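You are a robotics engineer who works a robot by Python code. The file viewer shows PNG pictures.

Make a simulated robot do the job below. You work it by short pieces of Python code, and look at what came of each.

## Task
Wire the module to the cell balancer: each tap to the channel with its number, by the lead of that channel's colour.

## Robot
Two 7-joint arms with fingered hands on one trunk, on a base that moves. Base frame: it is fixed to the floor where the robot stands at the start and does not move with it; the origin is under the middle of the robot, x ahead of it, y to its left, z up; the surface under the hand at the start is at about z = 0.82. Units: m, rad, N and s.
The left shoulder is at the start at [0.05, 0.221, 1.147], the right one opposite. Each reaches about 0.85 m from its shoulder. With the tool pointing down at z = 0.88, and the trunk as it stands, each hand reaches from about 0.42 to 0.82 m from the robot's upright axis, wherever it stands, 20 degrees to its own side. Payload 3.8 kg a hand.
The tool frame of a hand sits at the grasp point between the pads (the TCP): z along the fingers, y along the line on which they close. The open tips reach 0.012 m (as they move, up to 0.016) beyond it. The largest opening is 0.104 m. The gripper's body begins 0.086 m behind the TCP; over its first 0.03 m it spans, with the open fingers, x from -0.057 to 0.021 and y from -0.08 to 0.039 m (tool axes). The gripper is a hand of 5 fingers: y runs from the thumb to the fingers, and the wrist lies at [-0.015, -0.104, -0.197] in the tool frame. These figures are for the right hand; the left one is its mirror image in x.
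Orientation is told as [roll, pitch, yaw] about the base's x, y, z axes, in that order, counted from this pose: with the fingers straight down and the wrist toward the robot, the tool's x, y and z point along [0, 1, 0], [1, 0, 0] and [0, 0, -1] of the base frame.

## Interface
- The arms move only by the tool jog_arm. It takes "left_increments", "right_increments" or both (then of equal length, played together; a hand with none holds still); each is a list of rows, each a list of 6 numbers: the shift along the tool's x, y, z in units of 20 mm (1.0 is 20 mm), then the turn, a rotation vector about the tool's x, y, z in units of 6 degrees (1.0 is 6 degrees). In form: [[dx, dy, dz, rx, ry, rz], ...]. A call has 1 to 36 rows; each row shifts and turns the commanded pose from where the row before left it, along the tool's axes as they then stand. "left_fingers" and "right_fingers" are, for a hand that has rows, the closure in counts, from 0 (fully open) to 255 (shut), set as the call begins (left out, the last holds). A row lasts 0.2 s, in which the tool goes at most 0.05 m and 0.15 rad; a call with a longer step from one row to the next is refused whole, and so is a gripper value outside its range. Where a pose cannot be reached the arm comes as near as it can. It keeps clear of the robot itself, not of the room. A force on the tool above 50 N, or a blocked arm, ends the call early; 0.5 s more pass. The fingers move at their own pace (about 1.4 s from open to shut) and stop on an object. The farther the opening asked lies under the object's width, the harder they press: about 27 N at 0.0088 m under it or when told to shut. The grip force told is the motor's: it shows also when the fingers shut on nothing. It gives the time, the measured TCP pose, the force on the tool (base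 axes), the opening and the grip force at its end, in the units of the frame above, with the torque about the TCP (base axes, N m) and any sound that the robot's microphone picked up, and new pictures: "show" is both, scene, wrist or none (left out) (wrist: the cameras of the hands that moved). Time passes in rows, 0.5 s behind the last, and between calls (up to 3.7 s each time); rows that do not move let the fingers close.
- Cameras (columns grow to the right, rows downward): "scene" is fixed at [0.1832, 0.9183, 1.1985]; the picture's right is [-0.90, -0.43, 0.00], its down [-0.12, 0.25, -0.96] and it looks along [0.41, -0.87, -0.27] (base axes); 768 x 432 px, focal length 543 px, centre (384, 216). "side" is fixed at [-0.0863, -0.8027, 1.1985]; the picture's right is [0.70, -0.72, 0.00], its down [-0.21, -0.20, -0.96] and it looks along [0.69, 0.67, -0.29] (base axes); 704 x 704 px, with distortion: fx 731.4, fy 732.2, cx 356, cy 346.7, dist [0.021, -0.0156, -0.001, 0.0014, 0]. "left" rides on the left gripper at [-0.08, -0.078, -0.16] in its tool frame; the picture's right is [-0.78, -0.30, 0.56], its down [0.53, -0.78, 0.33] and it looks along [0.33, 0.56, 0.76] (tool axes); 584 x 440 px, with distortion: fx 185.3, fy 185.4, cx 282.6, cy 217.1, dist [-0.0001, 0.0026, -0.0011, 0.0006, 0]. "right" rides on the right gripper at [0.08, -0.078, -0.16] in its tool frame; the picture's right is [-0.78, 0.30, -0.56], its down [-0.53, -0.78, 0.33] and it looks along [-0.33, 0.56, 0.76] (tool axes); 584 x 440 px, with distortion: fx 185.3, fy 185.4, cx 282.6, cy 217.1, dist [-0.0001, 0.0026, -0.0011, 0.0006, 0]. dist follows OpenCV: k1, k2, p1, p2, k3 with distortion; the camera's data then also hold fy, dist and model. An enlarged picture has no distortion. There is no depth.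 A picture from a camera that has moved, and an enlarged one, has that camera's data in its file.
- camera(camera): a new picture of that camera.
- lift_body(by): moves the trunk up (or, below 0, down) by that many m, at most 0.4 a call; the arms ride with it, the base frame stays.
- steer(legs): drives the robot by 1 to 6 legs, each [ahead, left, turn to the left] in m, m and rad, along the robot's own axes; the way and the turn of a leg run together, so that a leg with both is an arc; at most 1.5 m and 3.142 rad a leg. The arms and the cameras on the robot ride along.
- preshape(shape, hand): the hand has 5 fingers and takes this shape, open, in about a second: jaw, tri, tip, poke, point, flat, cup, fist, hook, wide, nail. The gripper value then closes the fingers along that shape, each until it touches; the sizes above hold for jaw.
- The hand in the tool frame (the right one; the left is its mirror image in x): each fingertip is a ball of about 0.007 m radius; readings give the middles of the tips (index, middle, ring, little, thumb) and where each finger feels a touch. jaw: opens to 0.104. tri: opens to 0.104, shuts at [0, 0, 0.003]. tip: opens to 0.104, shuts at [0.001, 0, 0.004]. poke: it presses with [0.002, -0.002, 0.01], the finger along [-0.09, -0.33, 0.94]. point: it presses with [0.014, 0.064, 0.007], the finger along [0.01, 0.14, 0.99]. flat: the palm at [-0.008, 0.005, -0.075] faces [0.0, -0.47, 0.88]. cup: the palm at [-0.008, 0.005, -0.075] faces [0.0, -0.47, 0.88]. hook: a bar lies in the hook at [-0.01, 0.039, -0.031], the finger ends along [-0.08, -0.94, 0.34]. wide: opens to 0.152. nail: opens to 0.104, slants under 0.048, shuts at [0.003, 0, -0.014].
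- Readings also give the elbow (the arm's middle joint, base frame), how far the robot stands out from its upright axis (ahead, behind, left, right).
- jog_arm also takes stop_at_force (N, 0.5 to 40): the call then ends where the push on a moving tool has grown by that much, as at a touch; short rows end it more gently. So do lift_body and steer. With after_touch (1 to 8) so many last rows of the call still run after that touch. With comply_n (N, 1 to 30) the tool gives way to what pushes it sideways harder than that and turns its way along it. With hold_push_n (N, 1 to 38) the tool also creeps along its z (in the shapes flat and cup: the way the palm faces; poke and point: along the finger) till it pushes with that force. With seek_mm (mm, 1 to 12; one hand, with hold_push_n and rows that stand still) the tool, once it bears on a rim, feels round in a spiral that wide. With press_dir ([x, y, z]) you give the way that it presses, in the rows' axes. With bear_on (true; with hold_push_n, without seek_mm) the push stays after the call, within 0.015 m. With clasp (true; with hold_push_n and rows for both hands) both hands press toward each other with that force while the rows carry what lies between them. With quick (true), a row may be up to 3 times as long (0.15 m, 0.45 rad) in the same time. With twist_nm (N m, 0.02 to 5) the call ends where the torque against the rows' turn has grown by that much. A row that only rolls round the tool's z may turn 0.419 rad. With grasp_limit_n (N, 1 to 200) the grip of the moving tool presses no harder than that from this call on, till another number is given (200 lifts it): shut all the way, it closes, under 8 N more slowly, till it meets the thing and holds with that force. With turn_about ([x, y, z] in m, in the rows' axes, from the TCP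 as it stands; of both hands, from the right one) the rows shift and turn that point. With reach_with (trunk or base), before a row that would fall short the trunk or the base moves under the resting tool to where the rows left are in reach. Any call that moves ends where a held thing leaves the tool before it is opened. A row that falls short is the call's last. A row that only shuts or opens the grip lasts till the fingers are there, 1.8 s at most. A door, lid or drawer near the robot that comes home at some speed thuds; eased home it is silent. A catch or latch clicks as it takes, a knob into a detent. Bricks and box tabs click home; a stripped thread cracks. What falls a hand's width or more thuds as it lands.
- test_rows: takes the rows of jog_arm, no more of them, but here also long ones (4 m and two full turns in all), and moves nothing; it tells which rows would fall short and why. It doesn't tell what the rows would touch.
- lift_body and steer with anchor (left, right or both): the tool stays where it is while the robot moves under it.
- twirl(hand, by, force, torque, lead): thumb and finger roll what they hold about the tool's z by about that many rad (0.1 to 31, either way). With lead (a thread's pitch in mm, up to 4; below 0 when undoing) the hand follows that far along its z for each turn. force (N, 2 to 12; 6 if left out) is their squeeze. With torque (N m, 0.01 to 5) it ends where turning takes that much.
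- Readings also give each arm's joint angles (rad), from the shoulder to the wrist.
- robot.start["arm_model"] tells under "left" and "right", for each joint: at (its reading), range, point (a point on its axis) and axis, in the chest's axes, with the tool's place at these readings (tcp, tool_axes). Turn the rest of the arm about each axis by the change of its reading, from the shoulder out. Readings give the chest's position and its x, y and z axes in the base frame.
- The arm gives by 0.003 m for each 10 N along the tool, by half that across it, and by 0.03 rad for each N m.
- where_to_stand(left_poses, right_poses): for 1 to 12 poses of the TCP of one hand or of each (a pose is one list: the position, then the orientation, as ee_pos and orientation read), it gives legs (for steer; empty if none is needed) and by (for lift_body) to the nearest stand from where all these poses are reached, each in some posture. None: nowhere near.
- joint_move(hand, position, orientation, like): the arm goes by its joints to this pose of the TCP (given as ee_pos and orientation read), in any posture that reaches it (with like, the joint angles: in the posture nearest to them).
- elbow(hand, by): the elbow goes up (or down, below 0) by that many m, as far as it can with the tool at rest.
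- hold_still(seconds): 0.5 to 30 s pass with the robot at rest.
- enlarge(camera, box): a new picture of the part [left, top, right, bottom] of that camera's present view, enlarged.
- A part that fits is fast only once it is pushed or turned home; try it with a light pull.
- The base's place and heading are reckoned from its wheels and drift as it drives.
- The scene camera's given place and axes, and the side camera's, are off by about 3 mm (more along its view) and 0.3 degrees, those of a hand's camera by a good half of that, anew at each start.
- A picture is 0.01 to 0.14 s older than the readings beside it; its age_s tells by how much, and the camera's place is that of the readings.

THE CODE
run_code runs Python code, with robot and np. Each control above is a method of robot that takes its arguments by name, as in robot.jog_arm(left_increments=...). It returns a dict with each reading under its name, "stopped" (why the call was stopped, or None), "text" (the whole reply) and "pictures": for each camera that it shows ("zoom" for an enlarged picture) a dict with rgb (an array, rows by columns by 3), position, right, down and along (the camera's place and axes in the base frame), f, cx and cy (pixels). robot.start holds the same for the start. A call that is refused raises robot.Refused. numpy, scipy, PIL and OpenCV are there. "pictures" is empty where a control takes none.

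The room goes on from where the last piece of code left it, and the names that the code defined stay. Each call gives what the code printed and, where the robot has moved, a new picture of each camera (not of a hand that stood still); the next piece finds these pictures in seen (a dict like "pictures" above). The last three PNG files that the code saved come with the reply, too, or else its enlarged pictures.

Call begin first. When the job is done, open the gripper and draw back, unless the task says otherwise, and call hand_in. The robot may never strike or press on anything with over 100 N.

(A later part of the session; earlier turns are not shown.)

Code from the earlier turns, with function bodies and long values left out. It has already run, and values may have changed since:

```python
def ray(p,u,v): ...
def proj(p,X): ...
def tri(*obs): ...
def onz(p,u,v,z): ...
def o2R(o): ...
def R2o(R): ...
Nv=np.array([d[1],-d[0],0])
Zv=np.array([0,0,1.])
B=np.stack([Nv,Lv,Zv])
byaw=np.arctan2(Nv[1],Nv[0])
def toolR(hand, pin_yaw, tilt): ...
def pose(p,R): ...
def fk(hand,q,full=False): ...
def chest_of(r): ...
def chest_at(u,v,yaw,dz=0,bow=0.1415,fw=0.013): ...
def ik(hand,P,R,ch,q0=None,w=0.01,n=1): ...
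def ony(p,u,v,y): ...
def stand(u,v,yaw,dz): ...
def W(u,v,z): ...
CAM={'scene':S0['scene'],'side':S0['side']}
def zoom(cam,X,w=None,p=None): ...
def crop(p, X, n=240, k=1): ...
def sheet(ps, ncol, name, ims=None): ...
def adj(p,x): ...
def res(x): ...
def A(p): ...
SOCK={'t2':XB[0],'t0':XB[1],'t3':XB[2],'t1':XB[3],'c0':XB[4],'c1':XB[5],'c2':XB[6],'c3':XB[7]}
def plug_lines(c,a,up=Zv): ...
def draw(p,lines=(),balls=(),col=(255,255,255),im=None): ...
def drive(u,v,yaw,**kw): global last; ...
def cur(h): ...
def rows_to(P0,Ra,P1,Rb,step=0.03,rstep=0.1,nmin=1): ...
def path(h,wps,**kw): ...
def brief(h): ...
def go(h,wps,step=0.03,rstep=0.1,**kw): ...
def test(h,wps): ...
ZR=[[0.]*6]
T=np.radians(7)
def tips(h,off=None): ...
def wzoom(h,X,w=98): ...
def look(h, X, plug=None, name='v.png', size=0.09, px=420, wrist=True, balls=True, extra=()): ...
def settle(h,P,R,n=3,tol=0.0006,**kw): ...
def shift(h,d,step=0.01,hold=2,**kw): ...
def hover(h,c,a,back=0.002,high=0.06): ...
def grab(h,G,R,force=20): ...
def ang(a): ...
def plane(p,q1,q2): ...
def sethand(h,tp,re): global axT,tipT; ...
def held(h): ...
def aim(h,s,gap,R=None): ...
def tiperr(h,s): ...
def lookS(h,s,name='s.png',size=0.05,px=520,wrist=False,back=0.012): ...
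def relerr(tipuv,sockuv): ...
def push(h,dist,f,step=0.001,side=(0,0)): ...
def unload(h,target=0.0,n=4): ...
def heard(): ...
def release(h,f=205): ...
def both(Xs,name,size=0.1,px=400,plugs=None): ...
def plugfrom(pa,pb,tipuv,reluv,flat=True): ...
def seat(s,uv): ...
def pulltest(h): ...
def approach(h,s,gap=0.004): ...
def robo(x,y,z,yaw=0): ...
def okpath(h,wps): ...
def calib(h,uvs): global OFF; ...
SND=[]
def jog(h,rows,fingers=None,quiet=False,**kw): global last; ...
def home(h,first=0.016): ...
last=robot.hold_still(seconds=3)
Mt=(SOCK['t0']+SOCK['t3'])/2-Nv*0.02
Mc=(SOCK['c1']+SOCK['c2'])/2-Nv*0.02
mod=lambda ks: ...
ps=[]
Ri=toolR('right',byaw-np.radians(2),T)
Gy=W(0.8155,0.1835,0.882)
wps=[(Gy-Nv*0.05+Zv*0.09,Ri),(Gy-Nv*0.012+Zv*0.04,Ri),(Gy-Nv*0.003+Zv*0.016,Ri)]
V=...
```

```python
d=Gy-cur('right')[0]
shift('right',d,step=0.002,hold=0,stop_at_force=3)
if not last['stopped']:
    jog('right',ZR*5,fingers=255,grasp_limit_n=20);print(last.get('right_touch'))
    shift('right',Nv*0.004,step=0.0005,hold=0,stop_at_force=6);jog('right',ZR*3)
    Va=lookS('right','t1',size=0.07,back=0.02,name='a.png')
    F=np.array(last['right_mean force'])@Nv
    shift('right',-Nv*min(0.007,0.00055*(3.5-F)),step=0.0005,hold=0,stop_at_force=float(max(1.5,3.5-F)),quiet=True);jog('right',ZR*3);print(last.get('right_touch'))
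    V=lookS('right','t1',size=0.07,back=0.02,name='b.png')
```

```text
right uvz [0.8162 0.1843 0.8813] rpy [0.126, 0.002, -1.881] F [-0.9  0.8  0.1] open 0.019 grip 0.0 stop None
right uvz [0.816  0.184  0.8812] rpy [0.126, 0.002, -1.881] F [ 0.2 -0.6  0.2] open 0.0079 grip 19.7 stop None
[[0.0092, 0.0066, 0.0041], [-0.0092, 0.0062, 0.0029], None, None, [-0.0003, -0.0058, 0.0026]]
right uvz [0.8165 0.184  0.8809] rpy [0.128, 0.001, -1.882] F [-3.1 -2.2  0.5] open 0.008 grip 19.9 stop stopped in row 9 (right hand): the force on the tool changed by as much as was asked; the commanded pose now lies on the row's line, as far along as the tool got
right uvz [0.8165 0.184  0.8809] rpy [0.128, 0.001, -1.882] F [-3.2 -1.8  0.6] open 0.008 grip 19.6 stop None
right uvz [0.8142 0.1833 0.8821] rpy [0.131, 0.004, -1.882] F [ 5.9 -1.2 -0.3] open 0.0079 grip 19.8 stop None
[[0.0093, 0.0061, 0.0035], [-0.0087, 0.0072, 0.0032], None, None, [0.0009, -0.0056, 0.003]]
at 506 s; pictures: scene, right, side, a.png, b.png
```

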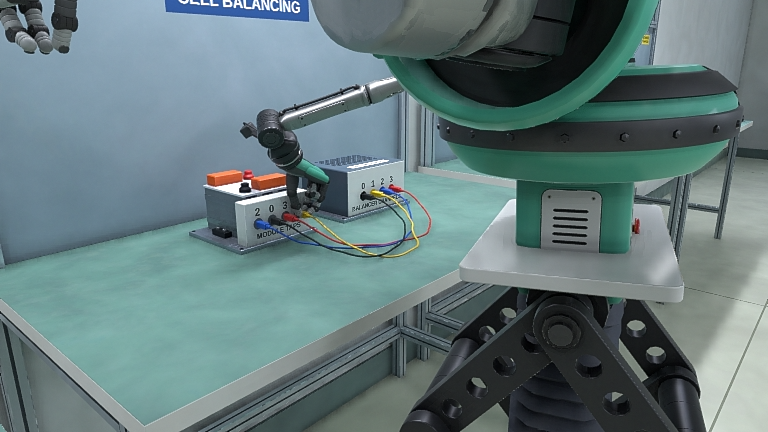

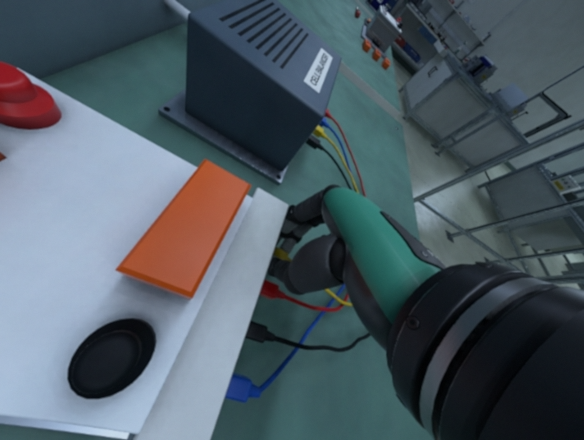

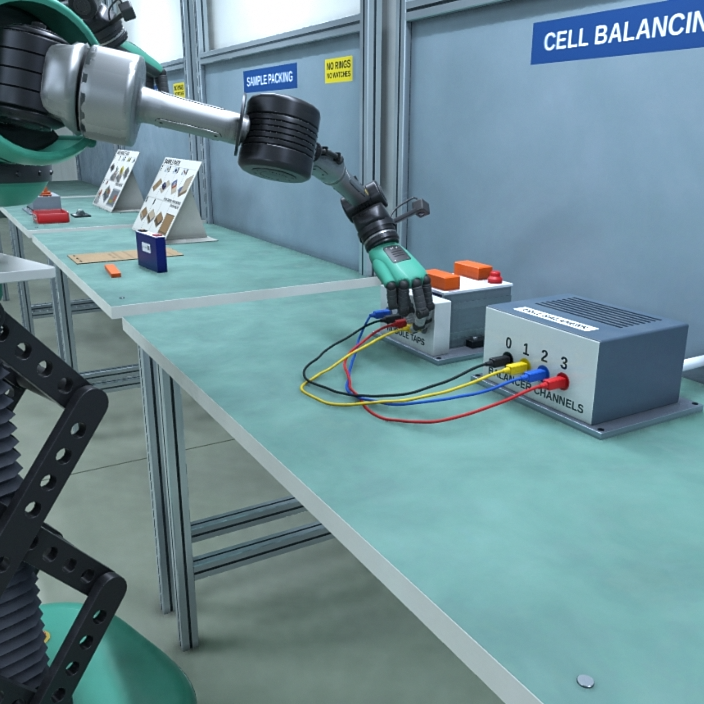

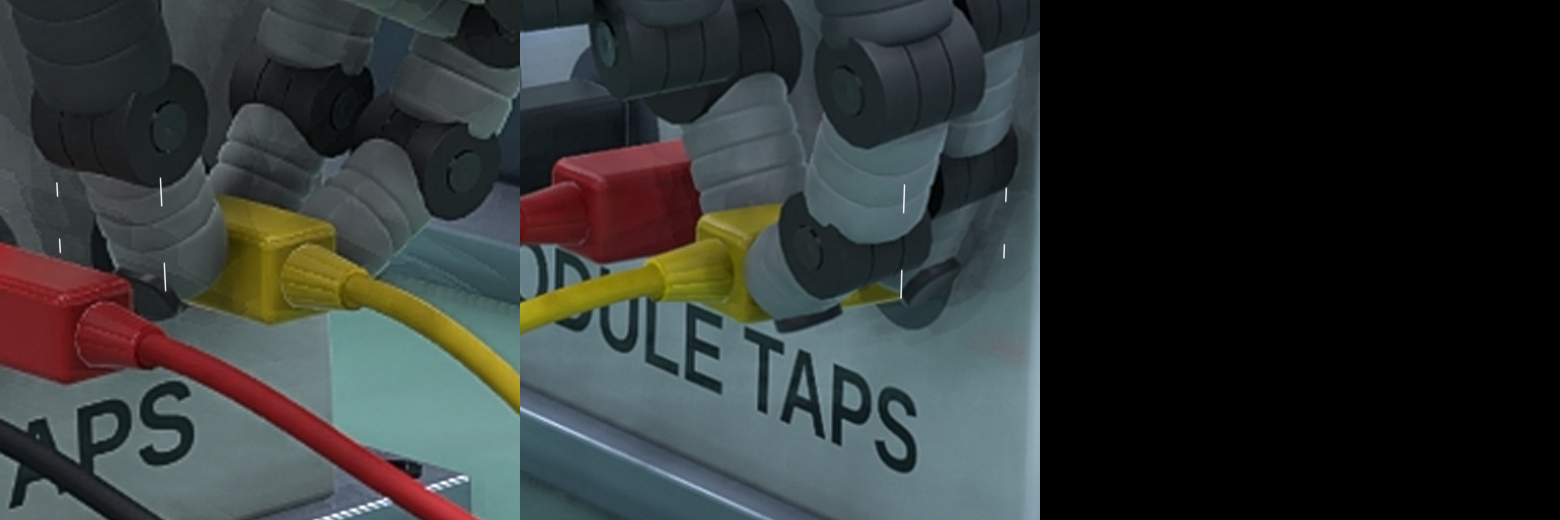

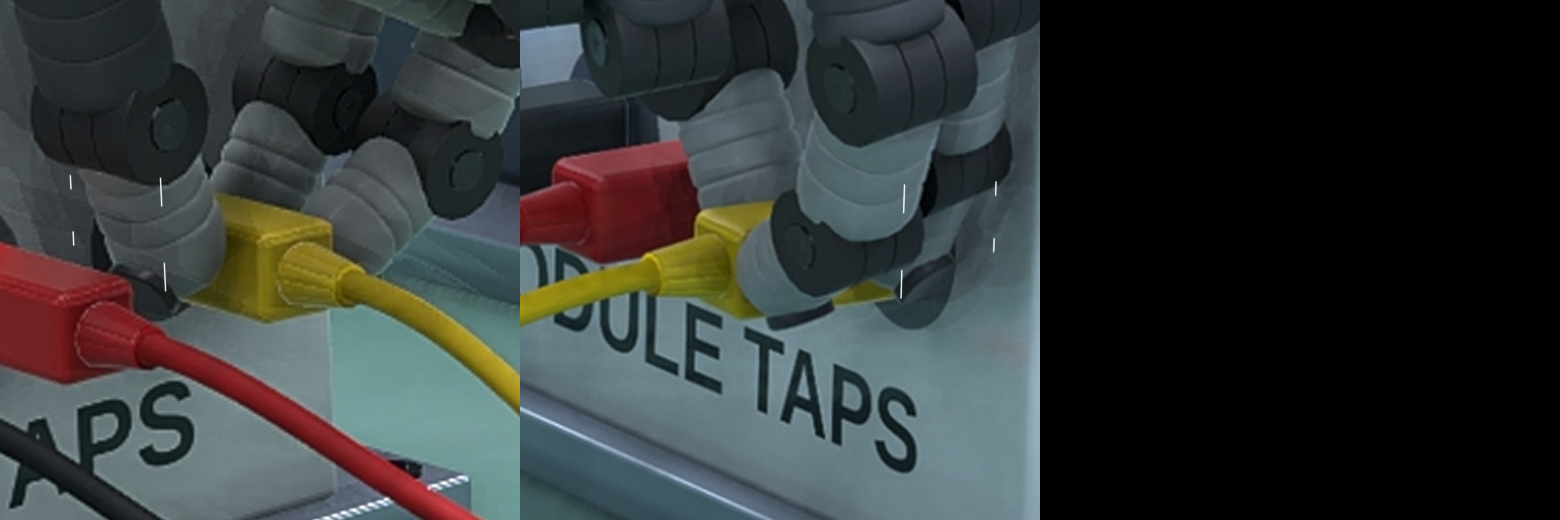

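```python
shift('right',Nv*0.008,step=0.0005,hold=0,stop_at_force=12);jog('right',ZR*3)
release('right',f=210)
go('right',[(W(0.66,0.2,1.08),toolR('right',byaw+np.radians(75),0))],step=0.02)
last=robot.preshape(shape='jaw',hand='right');last=robot.preshape(shape='jaw',hand='left')
x,y,h=last['robot x, y, heading'];u0,v0,_=B@[x,y,0]
drive(u0-0.1,v0-0.08,h-byaw)
last=robot.hold_still(seconds=5);print(heard(),SND);brief('left');brief('right')
ps=[]
for cam in CAM:
    for X in(Mt,Mc):
        p=A(zoom(cam,X,w=150 if cam=='scene' else 130));n=0.15*p['f']/((X-p['position'])@p['along']);ps.append(crop(p,X,n,640/n))
V=sheet(ps,2,'all.png')
```

```text
right uvz [0.8161 0.1833 0.8806] rpy [0.122, 0.0, -1.886] F [-4.3  0.  -0.5] open 0.0077 grip 19.8 stop stopped in row 17 (right hand): the force on the tool changed by as much as was asked; the commanded pose now lies on the row's line, as far along as the tool got
right uvz [0.8161 0.1833 0.8806] rpy [0.121, 0.0, -1.886] F [-5.6 -0.7  0.4] open 0.0077 grip 20.0 stop None
right uvz [0.8157 0.1834 0.8805] rpy [0.124, 0.0, -1.886] F [-0.8 -0.3  0.2] open 0.0178 grip 0.1 stop None
[]
right uvz [0.8027 0.1836 0.9271] rpy [0.124, 0.002, -1.884] F [-0.2 -0.6  0.5] open 0.0181 grip 0.2 stop None
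[]
right uvz [0.7624 0.184  0.966 ] rpy [0.127, 0.002, -1.883] F [ 0.2  0.5 -1. ] open 0.0181 grip 0.0 stop None
right uvz [0.6595 0.2008 1.0796] rpy [-0.004, -0.002, -0.529] F [-0.2  0.1  0. ] open 0.0181 grip 0.0 stop None
stand [0.0649 0.2954 0.    ] 0.322 None
[] [(360.8, ['heard: snap']), (415.7, ['heard: snap']), (467.5, ['heard: snap'])]
left uvz [0.4419 0.6503 1.2189] rpy [0.002, -0.003, 0.049] F [-0.1 -0.1  0.1] open 0.1037 grip 0.0 stop None
right uvz [0.559  0.1207 1.0789] rpy [-0.002, 0.0, -0.53] F [ 0.1 -0.   0. ] open 0.1016 grip 0.0 stop None
at 530 s; pictures: scene, right, left, side, all.png
```

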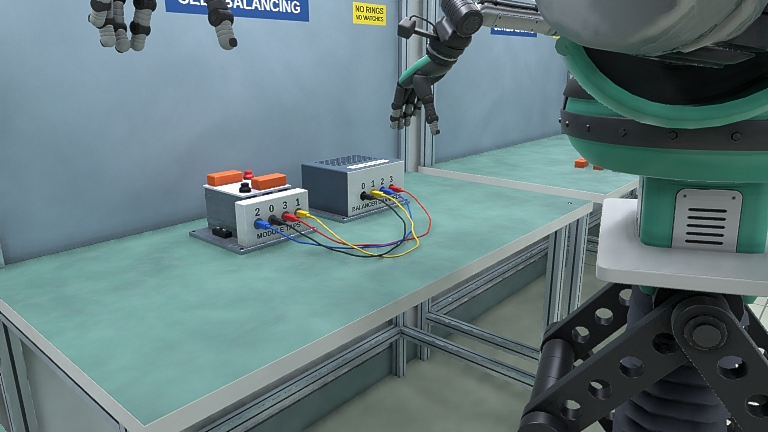

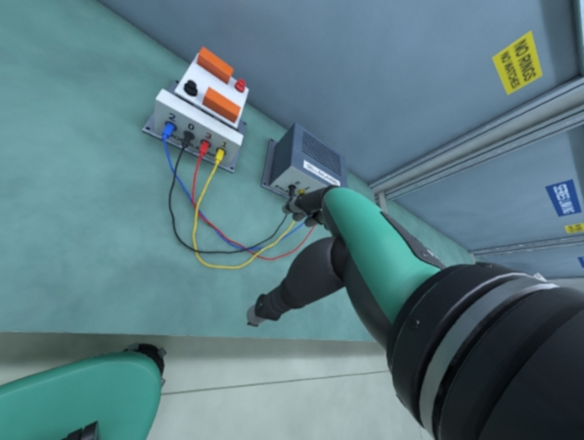

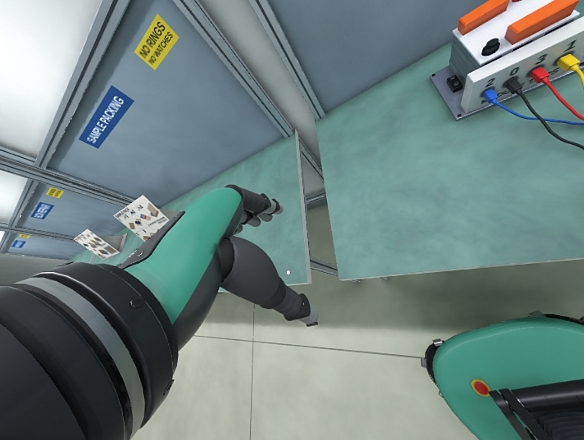

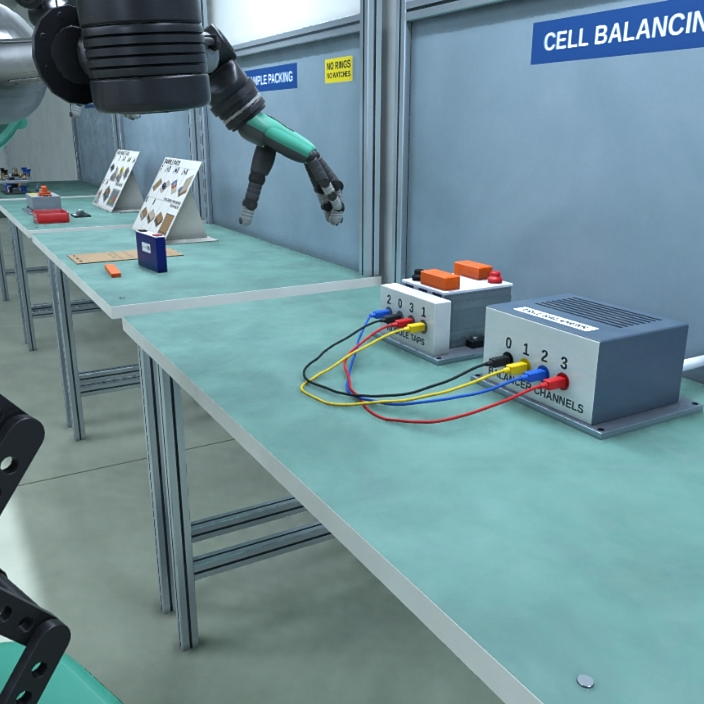

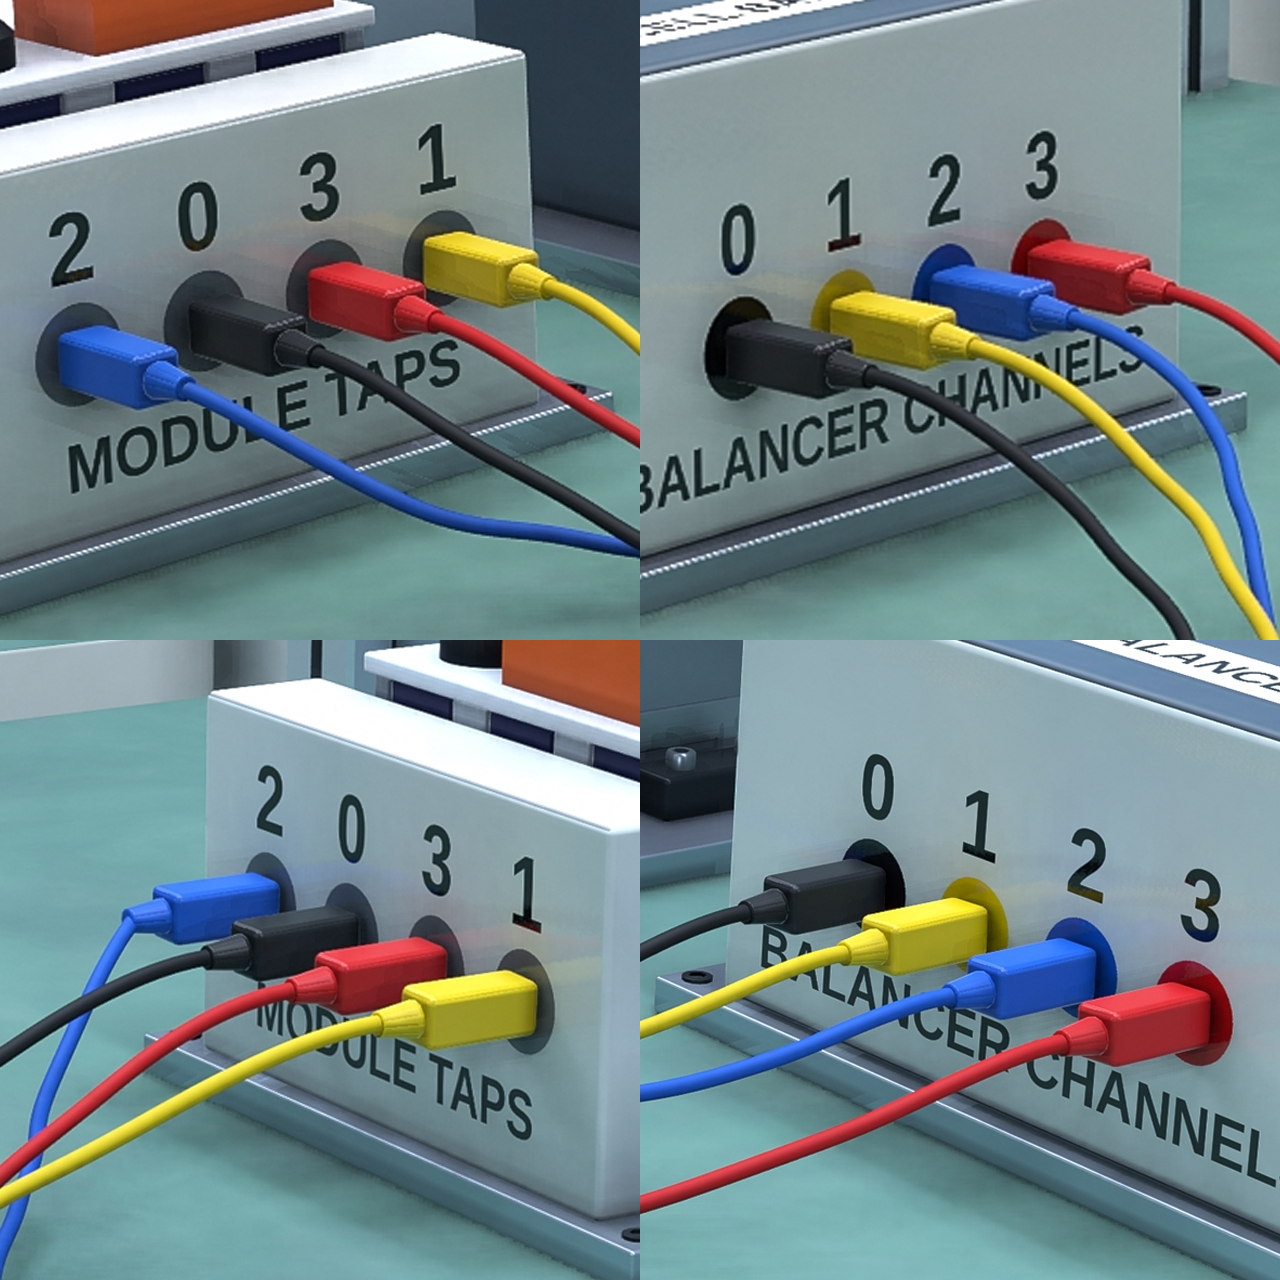

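Request:
hand_in()

```text
Handed in.
```

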